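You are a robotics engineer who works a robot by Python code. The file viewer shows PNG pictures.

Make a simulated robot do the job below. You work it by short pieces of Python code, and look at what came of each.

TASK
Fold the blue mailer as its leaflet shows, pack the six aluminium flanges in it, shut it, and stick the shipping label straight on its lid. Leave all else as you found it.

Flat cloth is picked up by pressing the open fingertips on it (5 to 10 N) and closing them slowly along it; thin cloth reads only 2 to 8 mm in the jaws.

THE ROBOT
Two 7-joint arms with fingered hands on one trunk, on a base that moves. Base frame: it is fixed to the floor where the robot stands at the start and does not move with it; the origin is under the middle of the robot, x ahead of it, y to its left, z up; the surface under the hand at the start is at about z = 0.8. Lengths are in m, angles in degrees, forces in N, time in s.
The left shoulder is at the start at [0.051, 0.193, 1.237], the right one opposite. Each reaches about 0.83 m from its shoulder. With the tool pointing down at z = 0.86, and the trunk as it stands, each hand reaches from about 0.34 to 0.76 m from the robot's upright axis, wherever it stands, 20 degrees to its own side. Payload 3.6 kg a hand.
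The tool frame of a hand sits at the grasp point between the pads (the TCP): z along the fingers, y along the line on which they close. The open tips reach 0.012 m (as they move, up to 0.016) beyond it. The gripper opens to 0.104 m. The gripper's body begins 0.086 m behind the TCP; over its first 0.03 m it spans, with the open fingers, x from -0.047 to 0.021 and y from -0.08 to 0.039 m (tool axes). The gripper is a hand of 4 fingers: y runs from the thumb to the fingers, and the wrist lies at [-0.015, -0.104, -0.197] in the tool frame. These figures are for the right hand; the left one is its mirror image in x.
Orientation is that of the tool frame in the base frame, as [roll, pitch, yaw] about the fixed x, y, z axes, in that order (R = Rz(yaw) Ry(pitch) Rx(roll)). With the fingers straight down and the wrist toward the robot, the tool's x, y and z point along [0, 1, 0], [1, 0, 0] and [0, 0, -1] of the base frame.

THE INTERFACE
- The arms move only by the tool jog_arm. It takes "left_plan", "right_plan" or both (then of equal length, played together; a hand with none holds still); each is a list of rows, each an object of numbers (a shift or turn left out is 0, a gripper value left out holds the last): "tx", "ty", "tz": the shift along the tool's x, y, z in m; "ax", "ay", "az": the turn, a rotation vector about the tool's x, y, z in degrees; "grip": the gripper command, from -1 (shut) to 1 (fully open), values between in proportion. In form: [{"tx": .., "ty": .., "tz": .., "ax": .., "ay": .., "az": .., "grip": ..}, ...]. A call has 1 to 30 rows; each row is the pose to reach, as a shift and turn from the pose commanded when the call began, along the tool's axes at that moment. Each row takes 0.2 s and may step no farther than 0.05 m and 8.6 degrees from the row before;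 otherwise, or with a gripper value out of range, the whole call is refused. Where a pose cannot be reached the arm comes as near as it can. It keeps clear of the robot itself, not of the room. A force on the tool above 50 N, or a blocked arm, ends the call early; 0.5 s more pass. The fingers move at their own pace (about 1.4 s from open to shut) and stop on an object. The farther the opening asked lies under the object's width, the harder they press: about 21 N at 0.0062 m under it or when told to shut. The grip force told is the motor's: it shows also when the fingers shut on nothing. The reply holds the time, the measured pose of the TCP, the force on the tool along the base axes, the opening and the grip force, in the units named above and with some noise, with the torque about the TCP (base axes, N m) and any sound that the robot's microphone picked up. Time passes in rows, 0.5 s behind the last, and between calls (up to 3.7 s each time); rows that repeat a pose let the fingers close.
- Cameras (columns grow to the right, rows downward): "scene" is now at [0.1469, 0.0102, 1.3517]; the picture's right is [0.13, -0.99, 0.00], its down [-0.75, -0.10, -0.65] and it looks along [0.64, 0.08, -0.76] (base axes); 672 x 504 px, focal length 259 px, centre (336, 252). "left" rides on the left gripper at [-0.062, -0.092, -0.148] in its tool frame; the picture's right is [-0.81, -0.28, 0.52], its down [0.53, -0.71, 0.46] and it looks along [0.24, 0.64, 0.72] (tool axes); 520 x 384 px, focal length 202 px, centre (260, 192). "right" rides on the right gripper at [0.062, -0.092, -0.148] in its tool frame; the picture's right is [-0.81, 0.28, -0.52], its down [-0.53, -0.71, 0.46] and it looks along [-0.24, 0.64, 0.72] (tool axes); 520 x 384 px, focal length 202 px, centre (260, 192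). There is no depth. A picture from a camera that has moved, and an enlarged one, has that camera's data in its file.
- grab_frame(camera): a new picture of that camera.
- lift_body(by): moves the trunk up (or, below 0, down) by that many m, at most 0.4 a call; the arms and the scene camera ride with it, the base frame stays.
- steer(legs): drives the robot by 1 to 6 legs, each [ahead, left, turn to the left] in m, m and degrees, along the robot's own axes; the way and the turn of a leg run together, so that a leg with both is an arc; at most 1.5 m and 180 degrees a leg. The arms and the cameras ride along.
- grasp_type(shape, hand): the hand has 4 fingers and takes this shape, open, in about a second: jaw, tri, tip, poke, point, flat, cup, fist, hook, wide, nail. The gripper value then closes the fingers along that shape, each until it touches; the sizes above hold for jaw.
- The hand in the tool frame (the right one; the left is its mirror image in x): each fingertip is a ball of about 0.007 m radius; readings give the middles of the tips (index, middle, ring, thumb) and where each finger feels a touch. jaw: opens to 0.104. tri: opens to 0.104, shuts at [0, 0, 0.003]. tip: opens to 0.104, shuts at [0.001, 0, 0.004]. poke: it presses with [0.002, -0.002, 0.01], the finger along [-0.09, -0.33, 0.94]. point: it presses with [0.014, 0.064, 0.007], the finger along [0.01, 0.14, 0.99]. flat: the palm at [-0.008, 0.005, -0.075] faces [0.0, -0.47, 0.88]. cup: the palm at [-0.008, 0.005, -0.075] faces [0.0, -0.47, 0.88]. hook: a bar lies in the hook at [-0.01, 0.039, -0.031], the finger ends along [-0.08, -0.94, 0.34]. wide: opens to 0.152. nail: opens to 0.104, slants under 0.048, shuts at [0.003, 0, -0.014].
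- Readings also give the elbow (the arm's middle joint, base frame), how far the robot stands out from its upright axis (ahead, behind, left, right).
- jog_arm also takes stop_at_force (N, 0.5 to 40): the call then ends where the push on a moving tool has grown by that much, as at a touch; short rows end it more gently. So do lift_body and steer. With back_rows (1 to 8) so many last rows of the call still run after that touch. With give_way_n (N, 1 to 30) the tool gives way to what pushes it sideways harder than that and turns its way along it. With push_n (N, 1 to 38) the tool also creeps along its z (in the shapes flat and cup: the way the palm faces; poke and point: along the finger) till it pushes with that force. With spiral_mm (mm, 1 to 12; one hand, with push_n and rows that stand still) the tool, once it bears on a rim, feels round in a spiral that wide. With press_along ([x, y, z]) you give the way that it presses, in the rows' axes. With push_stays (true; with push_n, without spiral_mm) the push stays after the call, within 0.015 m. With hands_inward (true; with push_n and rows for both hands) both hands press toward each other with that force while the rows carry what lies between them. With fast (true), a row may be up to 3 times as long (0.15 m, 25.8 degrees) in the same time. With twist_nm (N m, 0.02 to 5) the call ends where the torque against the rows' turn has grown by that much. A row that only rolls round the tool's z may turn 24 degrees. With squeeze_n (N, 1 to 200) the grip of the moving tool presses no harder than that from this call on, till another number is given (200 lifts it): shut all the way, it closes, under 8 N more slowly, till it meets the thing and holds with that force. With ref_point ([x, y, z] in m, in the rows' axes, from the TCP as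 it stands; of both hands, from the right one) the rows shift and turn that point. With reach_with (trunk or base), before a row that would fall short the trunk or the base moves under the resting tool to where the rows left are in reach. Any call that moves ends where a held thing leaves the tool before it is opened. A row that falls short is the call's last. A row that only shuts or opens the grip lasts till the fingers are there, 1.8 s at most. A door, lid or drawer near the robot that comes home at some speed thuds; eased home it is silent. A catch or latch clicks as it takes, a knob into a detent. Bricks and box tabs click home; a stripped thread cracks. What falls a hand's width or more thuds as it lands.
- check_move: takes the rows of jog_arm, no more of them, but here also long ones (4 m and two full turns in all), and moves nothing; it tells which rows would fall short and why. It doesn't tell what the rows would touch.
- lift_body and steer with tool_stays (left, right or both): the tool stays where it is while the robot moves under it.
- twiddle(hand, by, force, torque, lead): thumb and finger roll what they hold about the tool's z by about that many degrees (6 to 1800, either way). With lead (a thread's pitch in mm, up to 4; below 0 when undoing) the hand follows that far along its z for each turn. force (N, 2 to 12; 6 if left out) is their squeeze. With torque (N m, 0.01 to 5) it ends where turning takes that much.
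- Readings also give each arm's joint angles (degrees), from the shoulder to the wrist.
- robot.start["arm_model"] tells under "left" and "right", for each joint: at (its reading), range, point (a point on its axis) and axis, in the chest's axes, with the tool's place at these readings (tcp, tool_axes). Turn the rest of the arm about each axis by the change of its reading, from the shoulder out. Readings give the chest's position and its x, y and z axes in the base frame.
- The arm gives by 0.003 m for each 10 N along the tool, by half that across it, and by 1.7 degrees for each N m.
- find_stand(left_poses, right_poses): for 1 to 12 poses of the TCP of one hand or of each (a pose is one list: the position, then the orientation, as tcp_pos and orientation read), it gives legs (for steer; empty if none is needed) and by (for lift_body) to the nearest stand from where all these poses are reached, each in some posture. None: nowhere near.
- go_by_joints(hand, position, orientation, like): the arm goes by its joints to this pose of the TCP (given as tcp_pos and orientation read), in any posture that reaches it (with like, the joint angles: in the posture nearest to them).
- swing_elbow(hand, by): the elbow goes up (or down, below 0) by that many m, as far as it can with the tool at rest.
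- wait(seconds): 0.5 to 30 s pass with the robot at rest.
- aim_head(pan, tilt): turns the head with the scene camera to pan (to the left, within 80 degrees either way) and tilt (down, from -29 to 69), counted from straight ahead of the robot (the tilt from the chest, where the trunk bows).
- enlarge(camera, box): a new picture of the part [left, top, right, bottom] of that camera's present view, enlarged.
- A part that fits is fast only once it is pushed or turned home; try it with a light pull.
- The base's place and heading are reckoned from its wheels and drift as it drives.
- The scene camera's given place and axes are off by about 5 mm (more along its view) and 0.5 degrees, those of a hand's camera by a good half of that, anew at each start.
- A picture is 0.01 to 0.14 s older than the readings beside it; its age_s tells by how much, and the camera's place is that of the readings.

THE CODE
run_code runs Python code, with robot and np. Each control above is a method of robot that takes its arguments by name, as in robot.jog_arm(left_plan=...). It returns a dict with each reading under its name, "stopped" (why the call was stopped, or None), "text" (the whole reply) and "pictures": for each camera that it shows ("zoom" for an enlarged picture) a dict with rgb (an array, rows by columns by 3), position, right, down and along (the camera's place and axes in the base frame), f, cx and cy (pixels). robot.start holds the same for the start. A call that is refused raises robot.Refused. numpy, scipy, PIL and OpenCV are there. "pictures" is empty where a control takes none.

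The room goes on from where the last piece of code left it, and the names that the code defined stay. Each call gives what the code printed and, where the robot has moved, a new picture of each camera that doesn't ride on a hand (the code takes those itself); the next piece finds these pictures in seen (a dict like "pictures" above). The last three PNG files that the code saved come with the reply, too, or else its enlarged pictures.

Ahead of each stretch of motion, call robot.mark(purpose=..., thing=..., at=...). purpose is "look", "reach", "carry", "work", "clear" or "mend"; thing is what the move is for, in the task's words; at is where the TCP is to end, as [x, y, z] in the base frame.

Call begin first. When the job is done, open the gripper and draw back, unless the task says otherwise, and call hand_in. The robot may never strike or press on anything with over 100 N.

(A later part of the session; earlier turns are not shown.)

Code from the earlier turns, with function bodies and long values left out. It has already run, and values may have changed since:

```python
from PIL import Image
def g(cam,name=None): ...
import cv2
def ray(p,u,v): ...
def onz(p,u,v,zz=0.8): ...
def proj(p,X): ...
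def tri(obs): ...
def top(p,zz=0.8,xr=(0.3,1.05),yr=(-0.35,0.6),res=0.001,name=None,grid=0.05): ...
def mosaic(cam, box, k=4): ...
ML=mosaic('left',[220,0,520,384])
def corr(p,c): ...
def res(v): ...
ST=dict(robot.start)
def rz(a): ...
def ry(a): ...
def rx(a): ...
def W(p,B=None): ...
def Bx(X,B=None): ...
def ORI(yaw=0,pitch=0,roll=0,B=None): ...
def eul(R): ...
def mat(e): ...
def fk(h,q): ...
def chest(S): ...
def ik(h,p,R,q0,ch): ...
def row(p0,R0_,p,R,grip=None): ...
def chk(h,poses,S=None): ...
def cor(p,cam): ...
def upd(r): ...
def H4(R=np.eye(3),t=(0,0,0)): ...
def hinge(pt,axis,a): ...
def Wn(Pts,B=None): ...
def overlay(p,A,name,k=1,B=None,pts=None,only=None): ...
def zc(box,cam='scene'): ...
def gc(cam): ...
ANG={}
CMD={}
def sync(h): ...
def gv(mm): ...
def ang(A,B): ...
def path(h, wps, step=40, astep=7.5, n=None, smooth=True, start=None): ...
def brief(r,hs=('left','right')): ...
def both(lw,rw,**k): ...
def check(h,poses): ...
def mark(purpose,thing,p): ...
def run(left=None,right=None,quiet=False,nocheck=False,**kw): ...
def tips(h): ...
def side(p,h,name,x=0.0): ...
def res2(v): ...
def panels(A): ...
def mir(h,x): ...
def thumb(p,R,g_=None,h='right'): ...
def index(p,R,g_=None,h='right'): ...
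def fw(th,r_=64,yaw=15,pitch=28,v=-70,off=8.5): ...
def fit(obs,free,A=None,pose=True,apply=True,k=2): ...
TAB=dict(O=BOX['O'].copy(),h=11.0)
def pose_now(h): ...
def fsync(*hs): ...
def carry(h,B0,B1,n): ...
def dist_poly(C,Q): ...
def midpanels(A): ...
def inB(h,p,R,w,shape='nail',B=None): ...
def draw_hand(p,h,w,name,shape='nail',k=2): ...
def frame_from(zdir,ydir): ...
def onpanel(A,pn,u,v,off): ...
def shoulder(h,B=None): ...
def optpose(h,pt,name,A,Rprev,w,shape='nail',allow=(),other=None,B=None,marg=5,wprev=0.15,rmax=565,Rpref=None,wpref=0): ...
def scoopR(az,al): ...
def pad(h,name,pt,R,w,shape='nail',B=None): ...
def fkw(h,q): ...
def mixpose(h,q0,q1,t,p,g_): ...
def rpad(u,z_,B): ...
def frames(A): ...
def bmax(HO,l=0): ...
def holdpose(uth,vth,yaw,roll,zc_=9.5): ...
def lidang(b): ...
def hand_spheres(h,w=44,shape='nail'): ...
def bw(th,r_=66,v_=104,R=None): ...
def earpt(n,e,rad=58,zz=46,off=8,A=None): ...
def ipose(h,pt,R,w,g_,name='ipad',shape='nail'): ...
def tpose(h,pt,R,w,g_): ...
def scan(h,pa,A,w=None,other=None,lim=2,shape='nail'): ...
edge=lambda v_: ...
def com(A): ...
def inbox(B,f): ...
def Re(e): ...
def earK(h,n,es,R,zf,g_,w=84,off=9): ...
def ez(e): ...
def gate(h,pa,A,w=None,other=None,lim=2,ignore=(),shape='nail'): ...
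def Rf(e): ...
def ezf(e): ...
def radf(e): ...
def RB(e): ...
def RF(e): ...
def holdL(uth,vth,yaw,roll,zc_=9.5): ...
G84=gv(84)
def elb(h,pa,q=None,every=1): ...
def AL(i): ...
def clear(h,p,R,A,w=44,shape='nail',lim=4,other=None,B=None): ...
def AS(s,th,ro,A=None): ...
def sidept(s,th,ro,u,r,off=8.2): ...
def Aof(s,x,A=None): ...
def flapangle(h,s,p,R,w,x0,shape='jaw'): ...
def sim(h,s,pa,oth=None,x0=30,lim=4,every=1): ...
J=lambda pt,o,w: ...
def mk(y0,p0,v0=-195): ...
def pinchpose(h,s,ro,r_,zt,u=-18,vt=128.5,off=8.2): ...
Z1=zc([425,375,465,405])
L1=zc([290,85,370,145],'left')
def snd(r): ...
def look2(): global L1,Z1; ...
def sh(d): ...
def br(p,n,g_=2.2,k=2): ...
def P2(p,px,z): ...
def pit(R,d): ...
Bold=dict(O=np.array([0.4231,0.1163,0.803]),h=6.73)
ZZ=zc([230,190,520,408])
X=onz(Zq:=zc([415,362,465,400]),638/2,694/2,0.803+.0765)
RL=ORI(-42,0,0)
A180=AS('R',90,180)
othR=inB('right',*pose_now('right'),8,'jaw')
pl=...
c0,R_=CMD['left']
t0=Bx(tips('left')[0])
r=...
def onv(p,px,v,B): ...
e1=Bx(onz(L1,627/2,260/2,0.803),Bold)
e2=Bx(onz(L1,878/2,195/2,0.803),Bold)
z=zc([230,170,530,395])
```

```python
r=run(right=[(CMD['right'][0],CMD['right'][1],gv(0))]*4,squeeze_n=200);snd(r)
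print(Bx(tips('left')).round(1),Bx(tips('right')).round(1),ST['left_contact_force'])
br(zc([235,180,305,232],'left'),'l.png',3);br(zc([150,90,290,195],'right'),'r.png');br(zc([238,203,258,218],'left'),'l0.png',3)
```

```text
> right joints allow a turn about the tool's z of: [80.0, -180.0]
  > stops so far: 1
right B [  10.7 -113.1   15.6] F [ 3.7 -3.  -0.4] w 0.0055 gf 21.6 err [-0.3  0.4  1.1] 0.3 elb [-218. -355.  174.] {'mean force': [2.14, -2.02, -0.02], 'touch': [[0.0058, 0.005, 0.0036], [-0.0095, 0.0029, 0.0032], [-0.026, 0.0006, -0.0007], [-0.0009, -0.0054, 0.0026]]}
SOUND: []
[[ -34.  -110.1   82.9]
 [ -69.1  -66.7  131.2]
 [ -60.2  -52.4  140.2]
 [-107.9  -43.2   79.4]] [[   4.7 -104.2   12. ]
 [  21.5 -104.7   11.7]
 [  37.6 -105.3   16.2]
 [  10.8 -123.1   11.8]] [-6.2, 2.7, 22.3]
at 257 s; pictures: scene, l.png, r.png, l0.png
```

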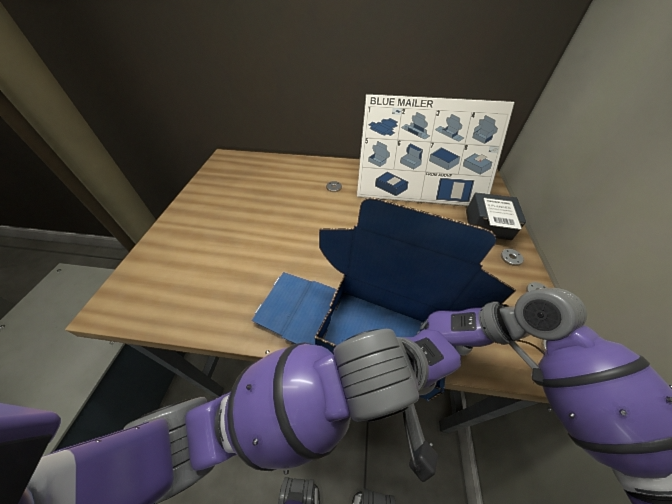

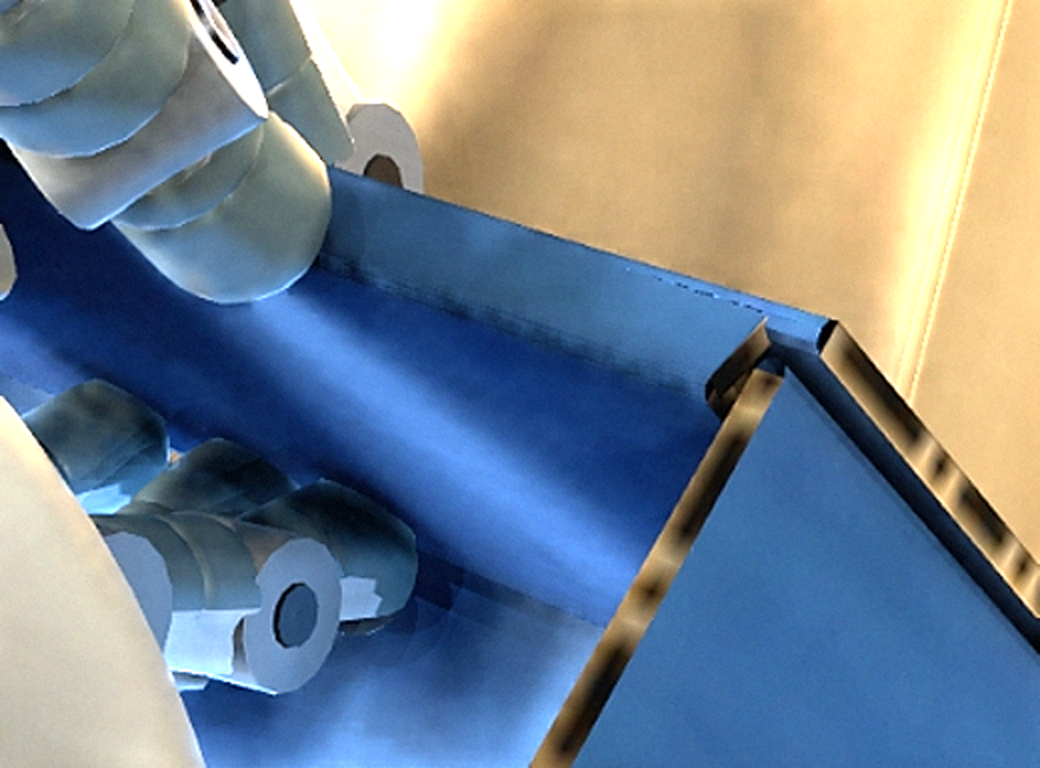

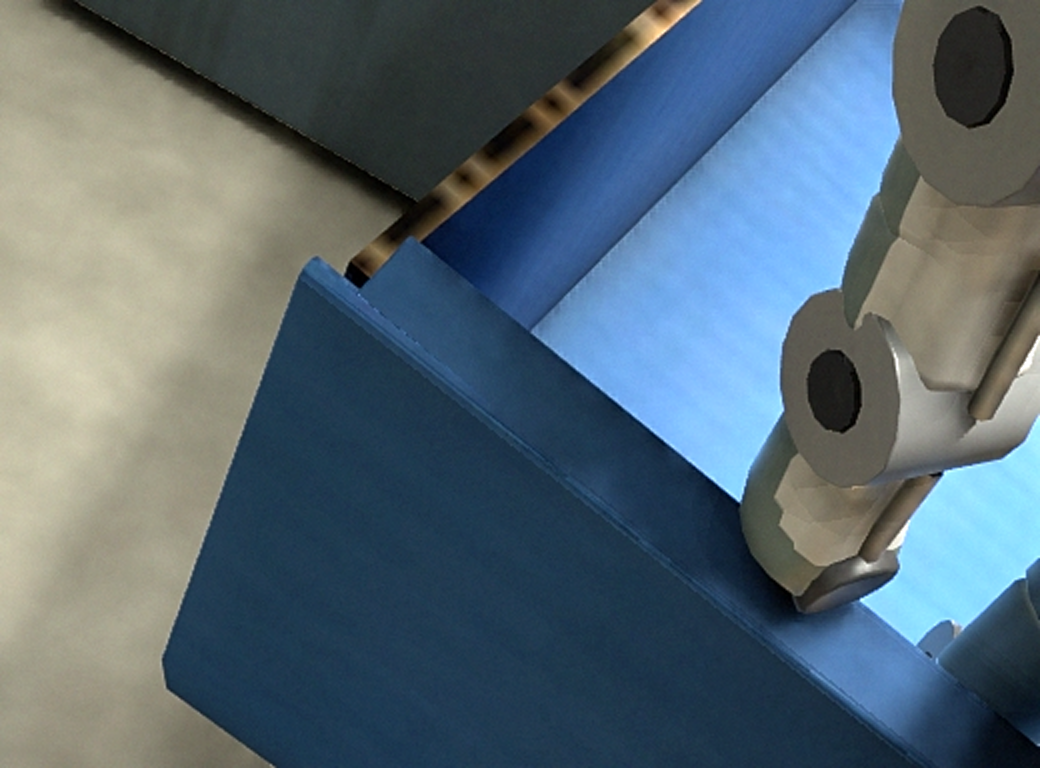

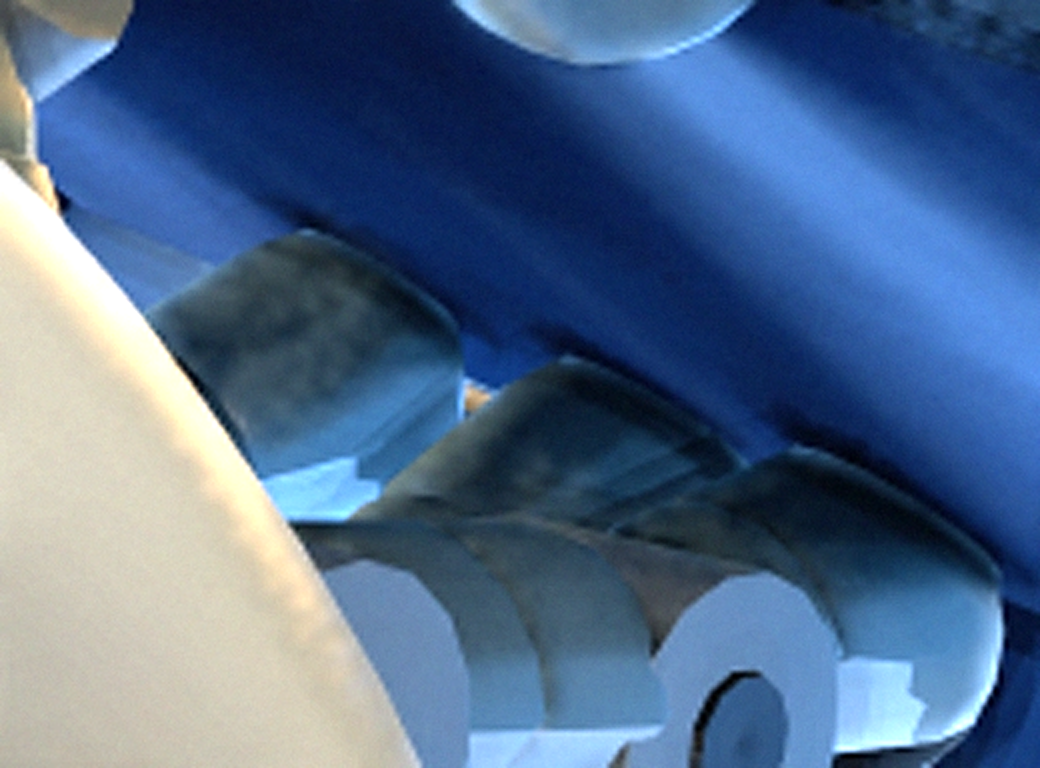

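```python
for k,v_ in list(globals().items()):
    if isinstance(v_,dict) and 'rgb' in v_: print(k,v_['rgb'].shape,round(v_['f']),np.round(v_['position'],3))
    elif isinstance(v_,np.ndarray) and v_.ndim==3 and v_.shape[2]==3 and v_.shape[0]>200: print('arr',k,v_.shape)
import os;print(sorted(os.listdir('.'))[:80])
```

```text
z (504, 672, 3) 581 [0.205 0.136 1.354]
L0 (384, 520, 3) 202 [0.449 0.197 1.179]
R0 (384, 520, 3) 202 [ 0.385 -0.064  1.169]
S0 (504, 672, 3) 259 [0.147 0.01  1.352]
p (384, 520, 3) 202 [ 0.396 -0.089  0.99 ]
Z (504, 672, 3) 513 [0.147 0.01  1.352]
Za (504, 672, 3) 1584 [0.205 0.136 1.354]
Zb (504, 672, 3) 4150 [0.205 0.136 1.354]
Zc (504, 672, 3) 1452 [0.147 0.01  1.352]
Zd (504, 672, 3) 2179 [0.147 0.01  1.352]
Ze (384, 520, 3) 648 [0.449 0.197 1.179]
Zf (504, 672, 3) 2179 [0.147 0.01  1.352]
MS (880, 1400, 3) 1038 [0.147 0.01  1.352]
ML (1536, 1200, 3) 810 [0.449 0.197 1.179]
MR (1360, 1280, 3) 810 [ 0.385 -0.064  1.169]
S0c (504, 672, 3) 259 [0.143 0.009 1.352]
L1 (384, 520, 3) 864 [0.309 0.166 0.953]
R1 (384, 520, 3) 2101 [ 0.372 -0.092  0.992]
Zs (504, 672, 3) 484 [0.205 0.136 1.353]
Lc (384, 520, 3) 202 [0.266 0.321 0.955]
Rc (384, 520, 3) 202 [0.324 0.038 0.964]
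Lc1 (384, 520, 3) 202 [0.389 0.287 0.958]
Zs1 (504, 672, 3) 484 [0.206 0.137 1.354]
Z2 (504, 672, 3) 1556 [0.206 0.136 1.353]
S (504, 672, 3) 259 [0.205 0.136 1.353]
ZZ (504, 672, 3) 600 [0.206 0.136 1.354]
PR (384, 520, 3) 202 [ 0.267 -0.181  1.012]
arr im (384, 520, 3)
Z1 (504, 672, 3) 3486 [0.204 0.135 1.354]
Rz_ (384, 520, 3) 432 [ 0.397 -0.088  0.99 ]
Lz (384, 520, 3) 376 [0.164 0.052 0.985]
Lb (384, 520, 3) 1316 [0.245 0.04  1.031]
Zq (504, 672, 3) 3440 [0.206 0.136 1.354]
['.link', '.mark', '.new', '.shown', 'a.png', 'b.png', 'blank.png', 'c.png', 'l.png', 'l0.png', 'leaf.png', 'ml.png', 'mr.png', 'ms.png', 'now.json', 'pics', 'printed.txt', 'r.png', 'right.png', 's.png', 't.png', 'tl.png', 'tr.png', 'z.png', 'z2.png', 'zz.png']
at 257 s; pictures: none, as the robot has not moved
```

```python
t1=top(ML,0.803,(0.3,0.9),(-0.2,0.55),0.0008,grid=0.05);Image.fromarray(t1).save('a.png')
```

```text
at 257 s; pictures: a.png
```

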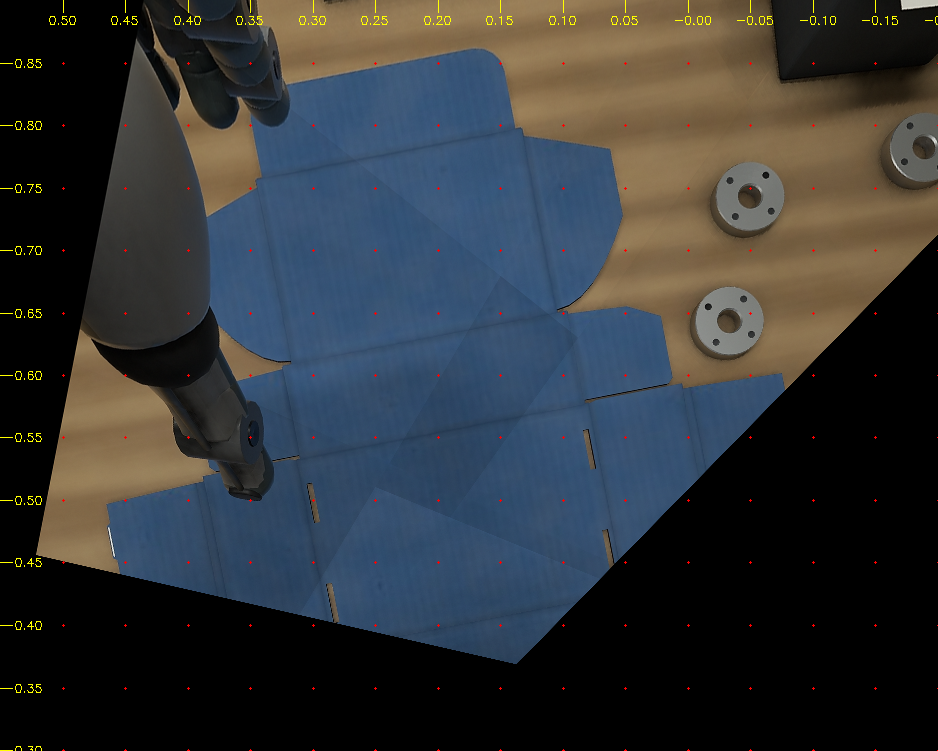

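```python
def topB(p,B,ur,vr,res,z=0,g_=1.6,tick=5):
    us=np.arange(ur[1],ur[0],-res);vs=np.arange(vr[1],vr[0],-res)
    U,V=np.meshgrid(us,vs,indexing='ij');P=B['O']+np.stack([U,V,np.full_like(U,z)],-1)/1000@rz(B['h']).T
    uv=proj(p,P).astype(np.float32)
    im=np.ascontiguousarray(np.clip(cv2.remap(p['rgb'],uv[...,0]-.5,uv[...,1]-.5,cv2.INTER_CUBIC).astype(float)*g_,0,255).astype(np.uint8))
    for v in np.arange(np.ceil(vr[0]/tick)*tick,vr[1],tick):
        c=int(round((vr[1]-v)/res));cv2.line(im,(c,0),(c,10),(255,255,0),1)
        if v%(2*tick)==0: cv2.putText(im,'%d'%v,(c-14,24),0,0.4,(255,255,0),1)
    for u in np.arange(np.ceil(ur[0]/tick)*tick,ur[1],tick):
        c=int(round((ur[1]-u)/res));cv2.line(im,(0,c),(10,c),(255,255,0),1)
        if u%(2*tick)==0: cv2.putText(im,'%d'%u,(12,c+4),0,0.4,(255,255,0),1)
    return im
Bf=dict(O=np.array([0.481,0.183,0.803]),h=11.2)
Image.fromarray(topB(ML,Bf,(10,110),(-210,-90),0.1,g_=2.2)).save('a.png')
Image.fromarray(topB(ML,Bf,(0,90),(95,285),0.15,g_=2.2)).save('b.png')
```

```text
at 257 s; pictures: a.png, b.png
```

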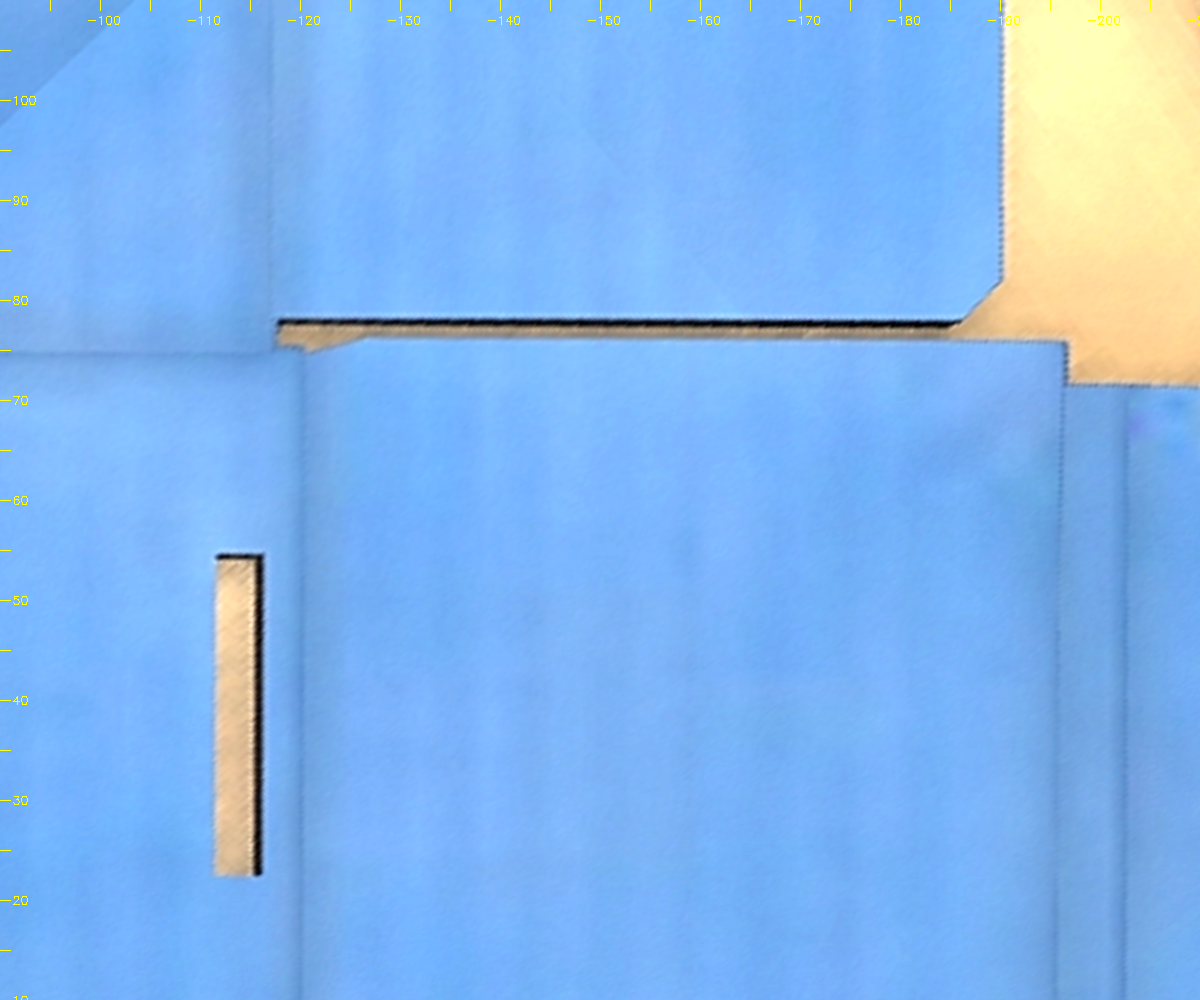

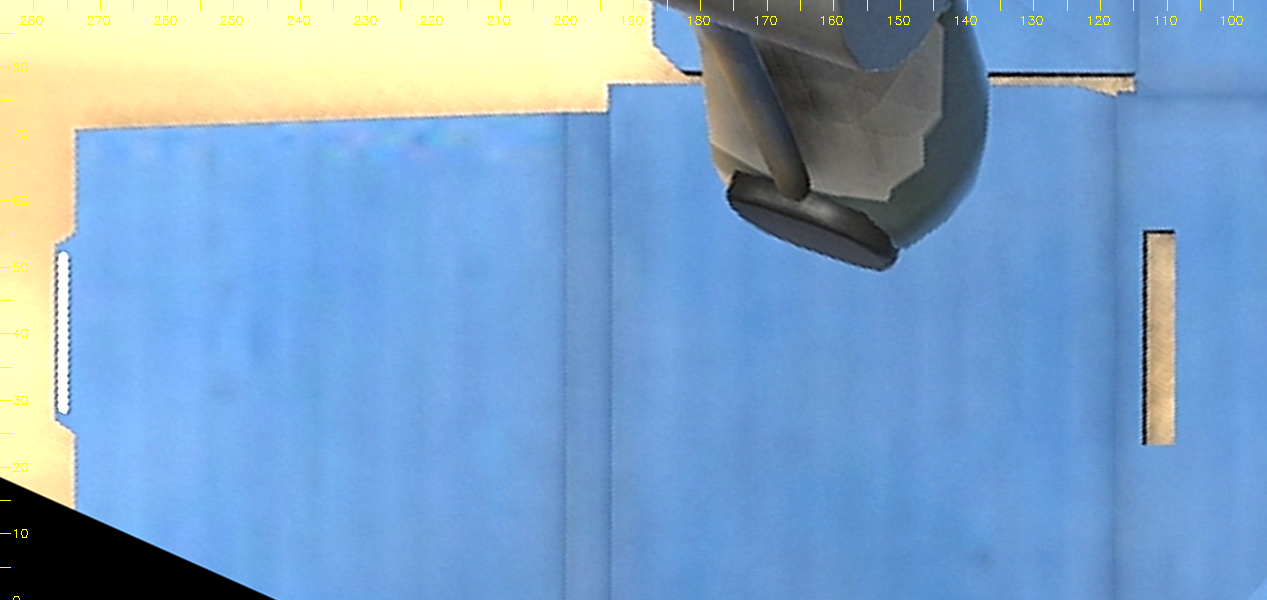

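```python
r=run(right=[(CMD['right'][0],CMD['right'][1],gv(0))],squeeze_n=5,quiet=True)
a,b_=pose_now('left');CMD['left']=[a-[0,0,.0065],b_];c0,R_=CMD['left']
r=run(left=[(sh((-.7,1.2,0)),R_,G84),(sh((-1.4,2.4,0)),R_,G84),(sh((-2,3.6,0)),R_,G84),(sh((-2.6,4.8,0)),R_,G84)]+[(sh((-3,5.5,0)),R_,G84)]*4,push_n=38,push_stays=True);snd(r)
print(Bx(tips('left')).round(1),Bx(tips('right')).round(1),ST['right_contact_force'])
br(zc([235,180,305,232],'left'),'l.png',3);br(zc([170,110,310,215],'right'),'r.png')
```

```text
> left joints allow a turn about the tool's z of: [210.0, -40.0]
  > stops so far: 1
left B [-72.1 -72.9  80.1] F [-6.3  2.4 38.5] w 0.0863 gf 0.1 err [-1.3  0.7 11.6] 0.0 elb [-281.  245.  136.] {'mean force': [-7.95, 3.3, 37.21], 'touch': [[0.0022, 0.056, 0.0076], None, None, None]}
SOUND: []
[[ -33.1 -107.7   82.2]
 [ -72.4  -60.5  126.4]
 [ -63.8  -46.   135.2]
 [-109.3  -38.6   72.6]] [[   4.5 -101.5   10.8]
 [  22.  -103.1   11. ]
 [  37.8 -103.6   15.9]
 [  12.4 -122.2   12.5]] [3.4, -0.4, 0.4]
at 259 s; pictures: scene, l.png, r.png
```

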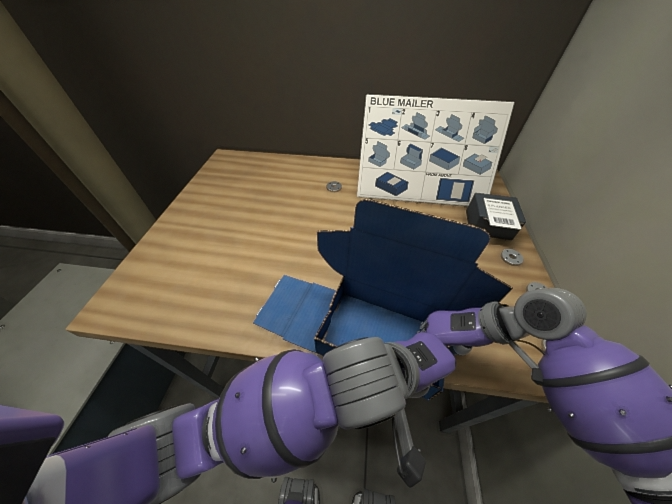

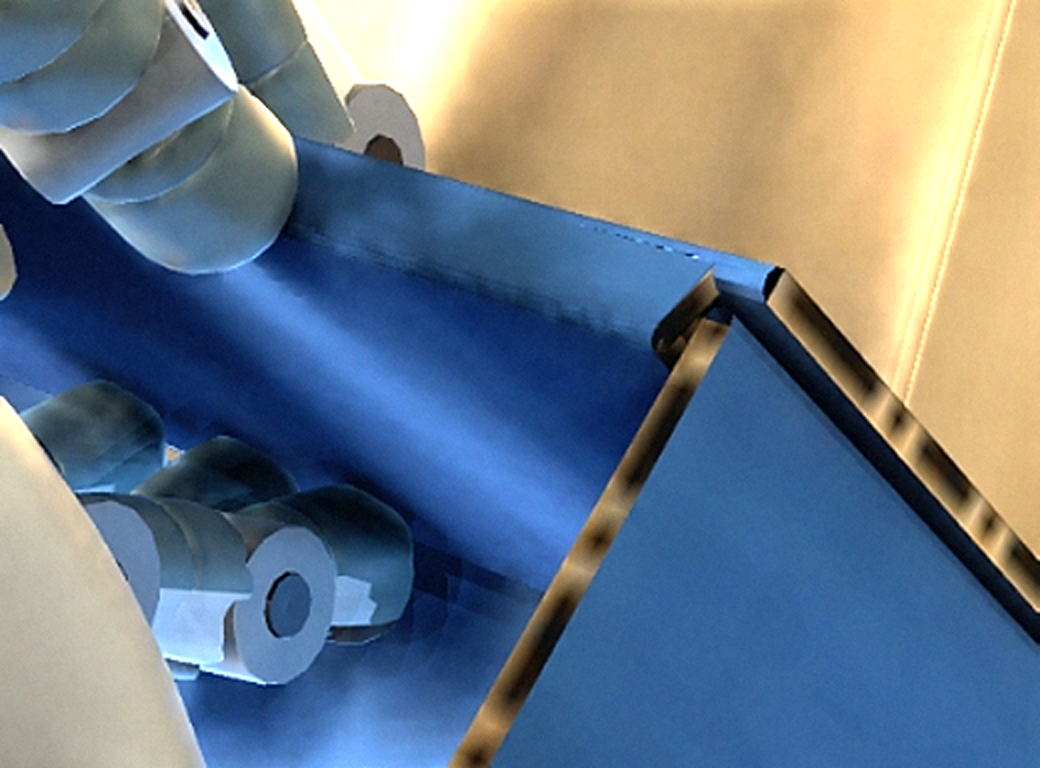

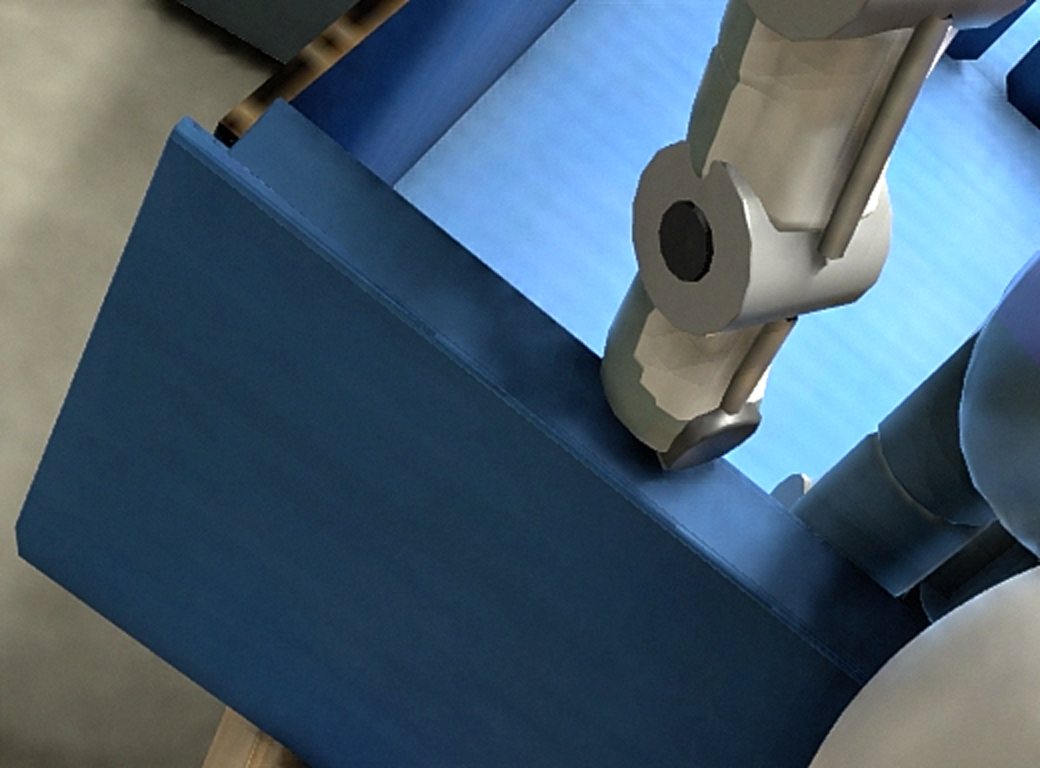

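```python
def plane_line(p,px1,px2,B):
    # stripe runs along u: return its ray in the v-z plane
    o,d=ray(p,(px1[0]+px2[0])/4,(px1[1]+px2[1])/4);o=Bx(o,B);d=d@rz(B['h']);return o[1:],d[1:]/np.linalg.norm(d[1:])
def vz(a,b_):
    (o1,d1),(o2,d2)=a,b_;t=np.linalg.solve(np.c_[d1,-d2],o2-o1);return o1+d1*t[0]
ref=vz(plane_line(Z1,(269,75),(276,410),Bold),plane_line(L1,(662,251),(872,197),Bold))
print('near edge',ref.round(2))
for nm,z1,z2,l1,l2 in(('pinched',(289,75),(296,410),(662,236),(872,180)),('3.7 short',(247,70),(253,400),(657,254),(868,200)),('open',(165,45),(169,380),(645,290),(860,236))):
    print(nm,(vz(plane_line(Z1,z1,z2,Bold),plane_line(L1,l1,l2,Bold))-ref).round(2))
```

```text
near edge [-108.82    0.35]
pinched [-1.07  1.3 ]
3.7 short [2.02 1.52]
open [8.14 2.3 ]
at 259 s; pictures: none, as the robot has not moved
```

```python
for n,b_ in(('a.png',[362,102,442,145]),('b.png',[436,106,516,150]),('c.png',[384,104,410,122])):
    p=zc(b_);Image.fromarray(cv2.resize(p['rgb'],None,fx=2,fy=2,interpolation=cv2.INTER_CUBIC)).save(n)
```

```text
at 259 s; pictures: a.png, b.png, c.png
```

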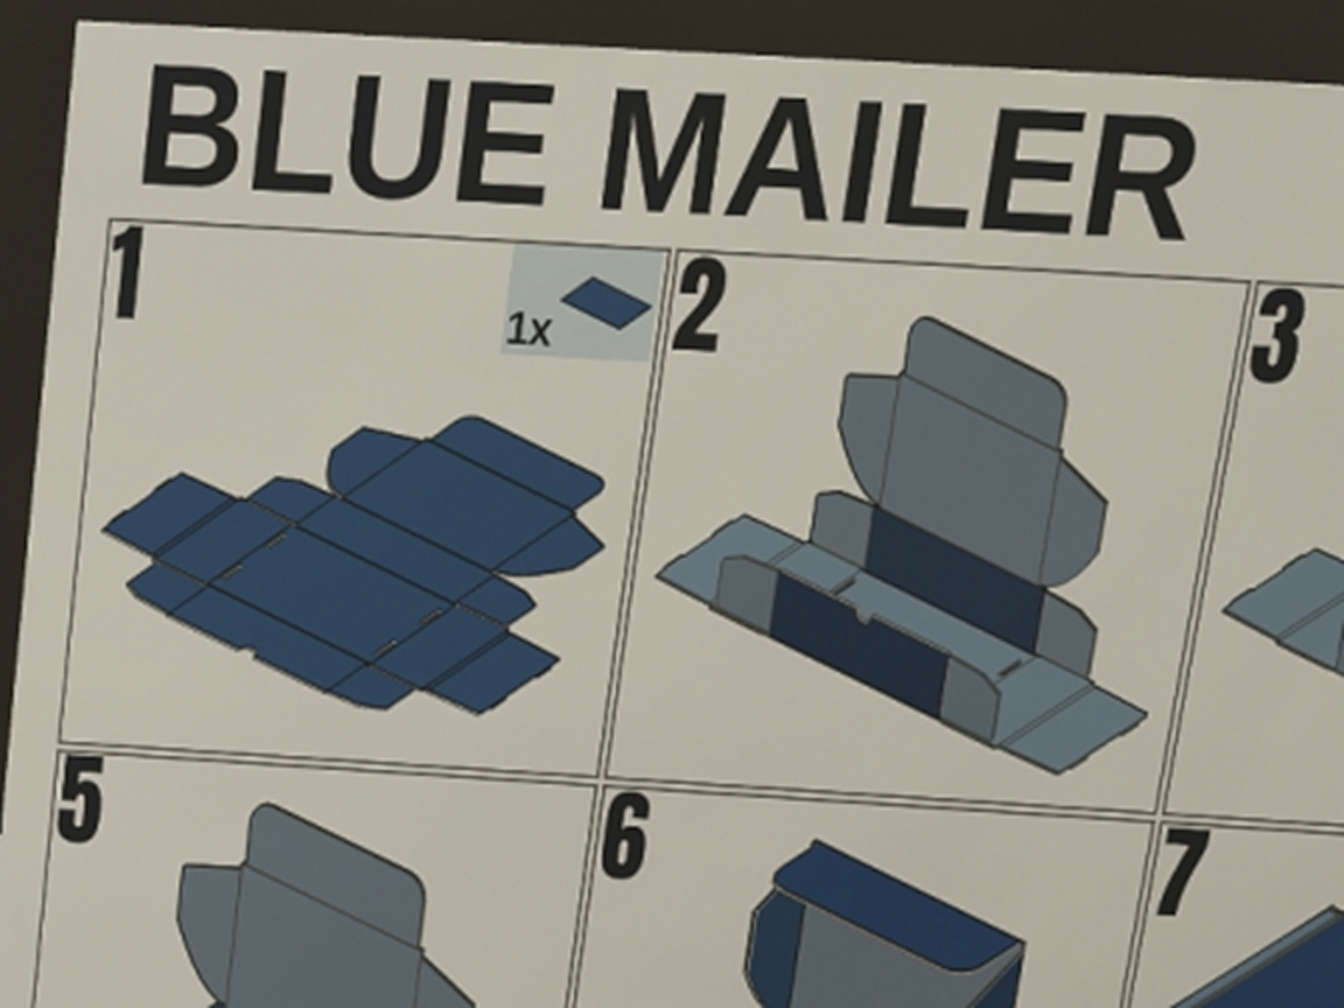

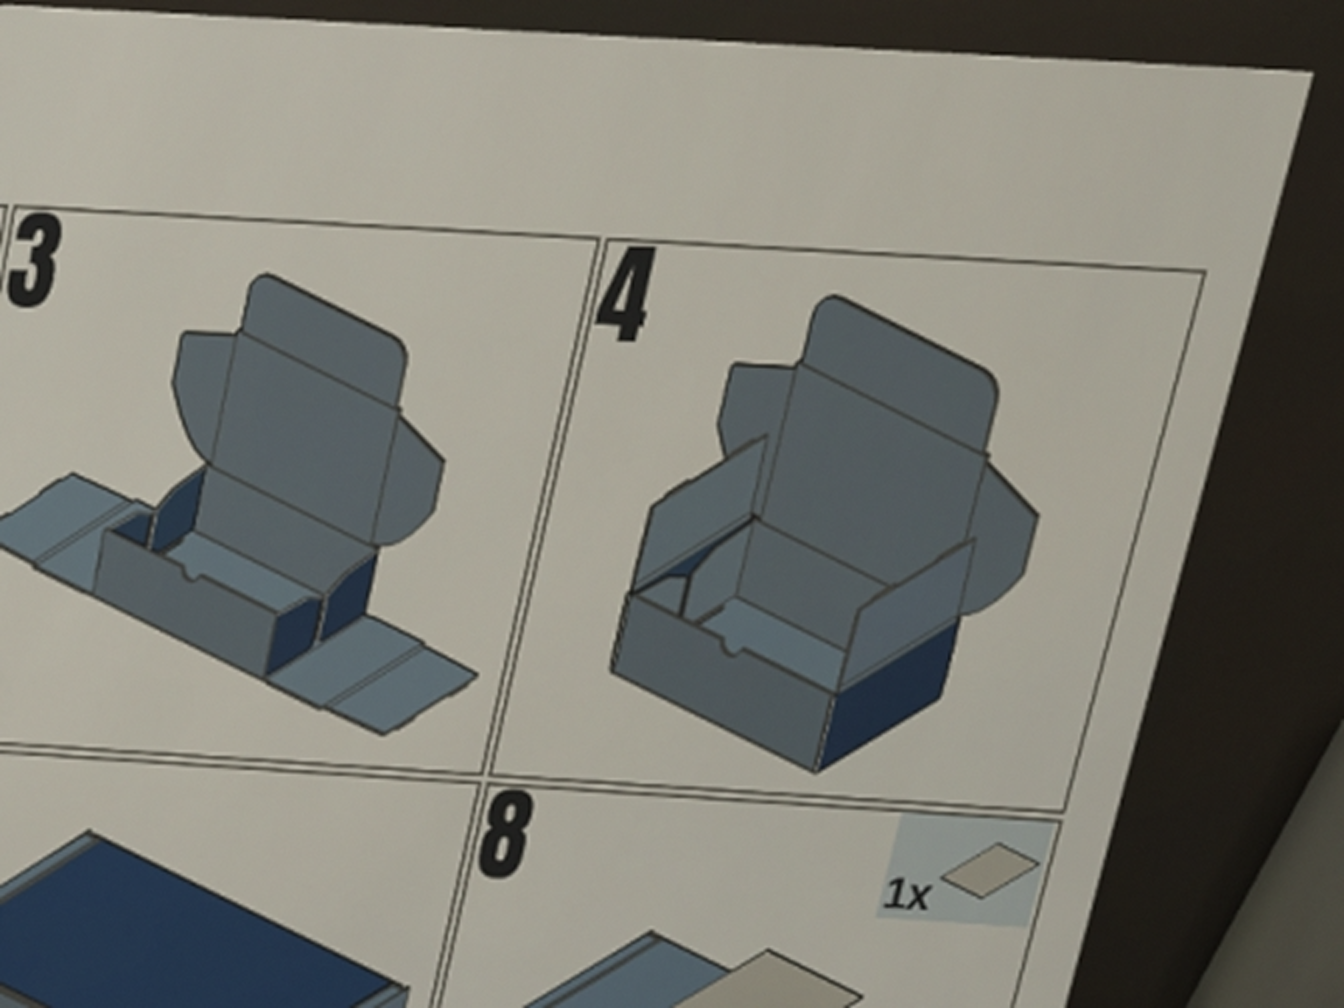

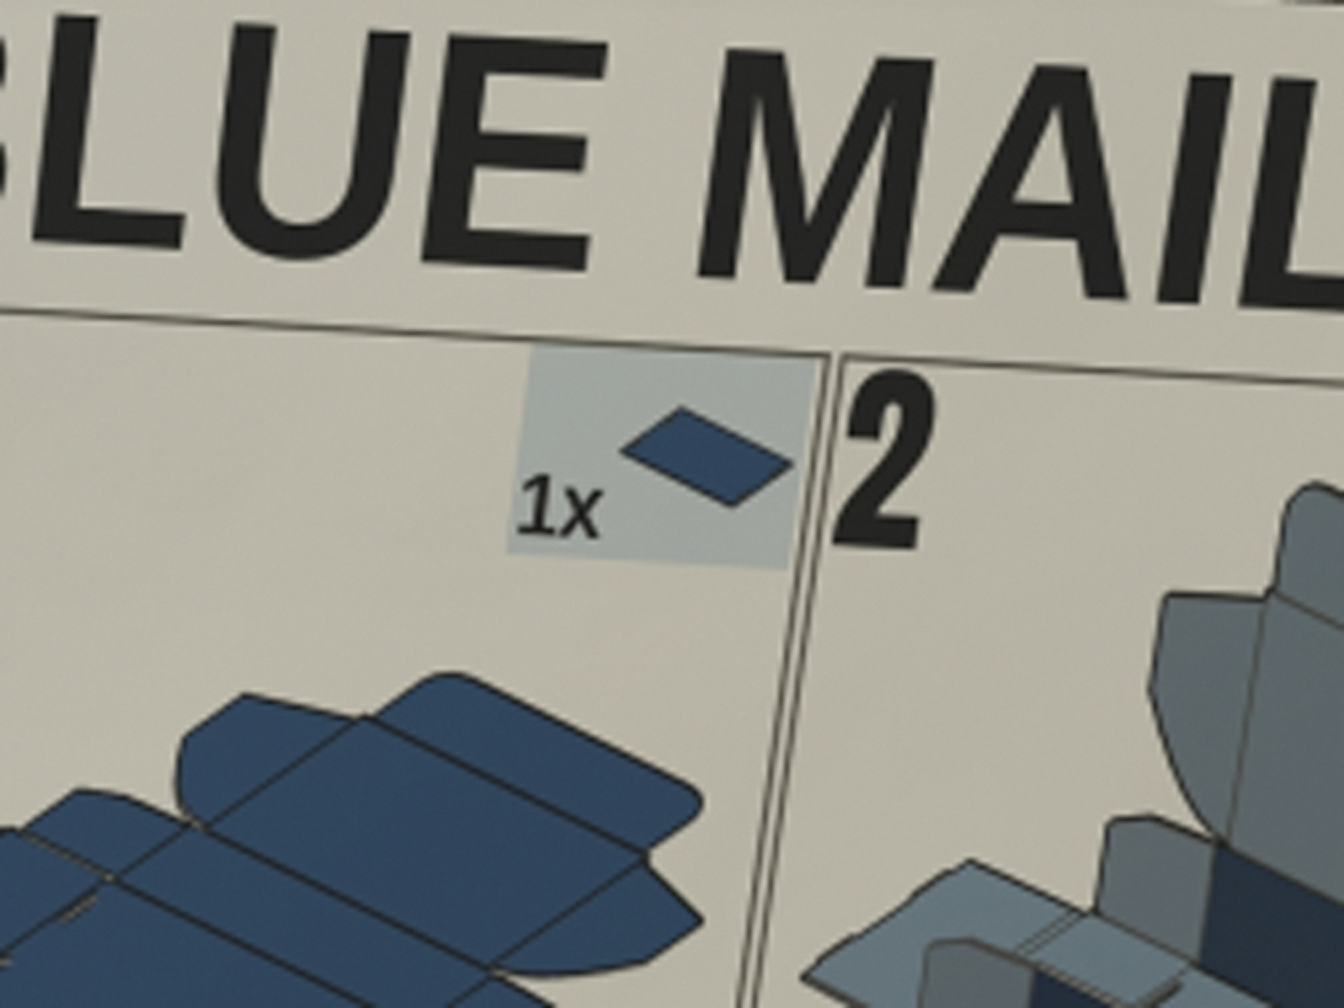

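```python
a,b_=pose_now('left');CMD['left']=[a-[0,0,.0116],b_];c0,R_=CMD['left']
R1_=ORI(-42,0,0)
pl=[(sh((0,0,8)),R_,G84),(sh((0,0,17)),R_,G84),(sh((0,0,28)),R_,G84)]
pl+=path('left',[(W((-85,-40,118)),R1_,G84),(W((-105,70,122)),ORI(-36,8,0),G84),(W((-125,175,100)),ORI(-26,20,0),G84)],start=pl[-1],step=35)
mark('clear','blue mailer right roll strip',pl[-1][0])
r=run(left=pl);snd(r);fsync('left')
r=run(right=[(CMD['right'][0],CMD['right'][1],gv(0))],squeeze_n=200,quiet=True);snd(r)
ZZ=zc([230,190,520,408]);overlay(ZZ,None,'z.png',k=2)
br(zc([410,362,460,400]),'z2.png',1.8)
```

```text
Traceback (most recent call last):
  File "code145", line 6, in <module>
    r=run(left=pl);snd(r);fsync('left')
  File "code14", line 8, in run
    if not c.startswith('every row'): raise RuntimeError(c)
                                      ^^^^^^^^^^^^^^^^^^^^^
RuntimeError: left hand would fall short: row 6, 7, 8, 9, 10, 11 (row 6: joint 4 at its end (1 is at the shoulder); short by 0.005 m and 0.0 degrees; the last pose is in reach with the trunk moved by 0.05 m; with reach_with the robot looks for a place from which the rows are in reach)
at 259 s; pictures: scene
```

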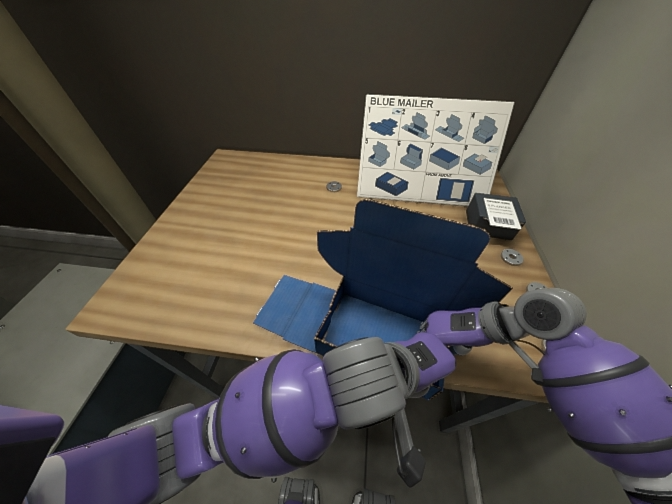

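```python
BOX2=dict(O=W((-72,-15,0),TAB),h=15.0)
kW=inbox(BOX2,lambda:ipose('left',(-128,205,-28),ORI(-25,48,0),104,1.0))
pl=[(sh((0,0,8)),R_,G84),(sh((0,0,17)),R_,G84),(sh((0,0,26)),R_,G84)]
pl+=path('left',[(W((-125,-62,100)),ORI(-42,4,0),G84),(W((-160,-35,60)),ORI(-42,12,0),G84),(W((-180,80,5)),ORI(-32,26,0),gv(92)),(W((-172,190,-40),BOX2),ORI(-28,40,0,BOX2),1.0),kW],start=pl[-1],step=36)
print(check('left',pl));scan('left',pl[3:],A180,lim=8,other=othR);elb('left',pl,every=3)
```

```text
every row is in reach
[-295.  233.  133.] [-208.  -11.  263.] 0.0 [ 33.  13. -63. 129.   6. -81.  17.]
[-313.  231.  129.] [-241.   -0.  288.] 0.0 [ 29.  12. -64. 137.   2. -89.  17.]
[-428.  339.  165.] [-311.   79.  213.] 0.0 [  6.  33. -60. 141. -13. -56.  18.]
[-448.  431.  249.] [-345.  183.  139.] 0.0 [ -7.  54. -52. 132. -57. -26.  70.]
[-471.  442.  277.] [-429.  250.   64.] 0.0 [ -17.   58.  -54.  113. -114.  -49.  132.]
at 259 s; pictures: scene
```

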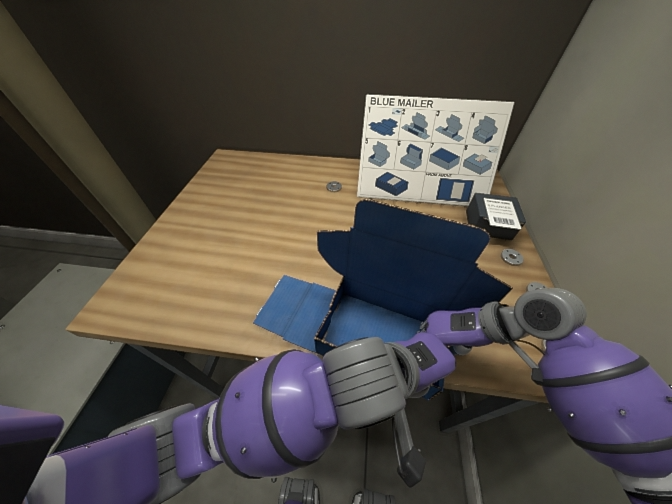

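```python
mark('clear','blue mailer right roll strip',pl[3][0])
r=run(left=pl[:5]);snd(r)
cR=CMD['right']
r=run(right=[(cR[0]+[0,0,.001],cR[1],gv(20)),(cR[0]+[0,0.002,.003],cR[1],gv(32)),(cR[0]+[0,0.004,.005],cR[1],gv(44))],squeeze_n=200);snd(r)
print(Bx(tips('right')).round(1),r.get('right_touch'))
ZZ=zc([230,190,520,408]);overlay(ZZ,None,'z.png',k=2)
br(zc([400,355,470,407]),'z2.png',1.8)
br(gc('left'),'l.png',2)
```

```text
> left joints allow a turn about the tool's z of: [260.0, -30.0]
  > stops so far: 1
left B [-134.8  -54.2   92. ] F [1.  0.5 0.2] w 0.0854 gf 0.1 err [ 0.5  3.  -3.8] 5.6 elb [-305.  248.  130.] {}
SOUND: []
  > right joints allow a turn about the tool's z of: [80.0, -200.0]
  > stops so far: 1
right B [  11.5 -109.2   20.1] F [-0.7 -0.4 -0.1] w 0.0431 gf 0.1 err [0.5 0.3 0.6] 0.3 elb [-216. -355.  175.] {}
SOUND: []
[[   5.2  -79.    15.1]
 [  21.2  -79.6   15. ]
 [  37.9  -80.5   19. ]
 [  13.2 -139.7   18.8]] None
at 263 s; pictures: scene, z.png, z2.png, l.png
```

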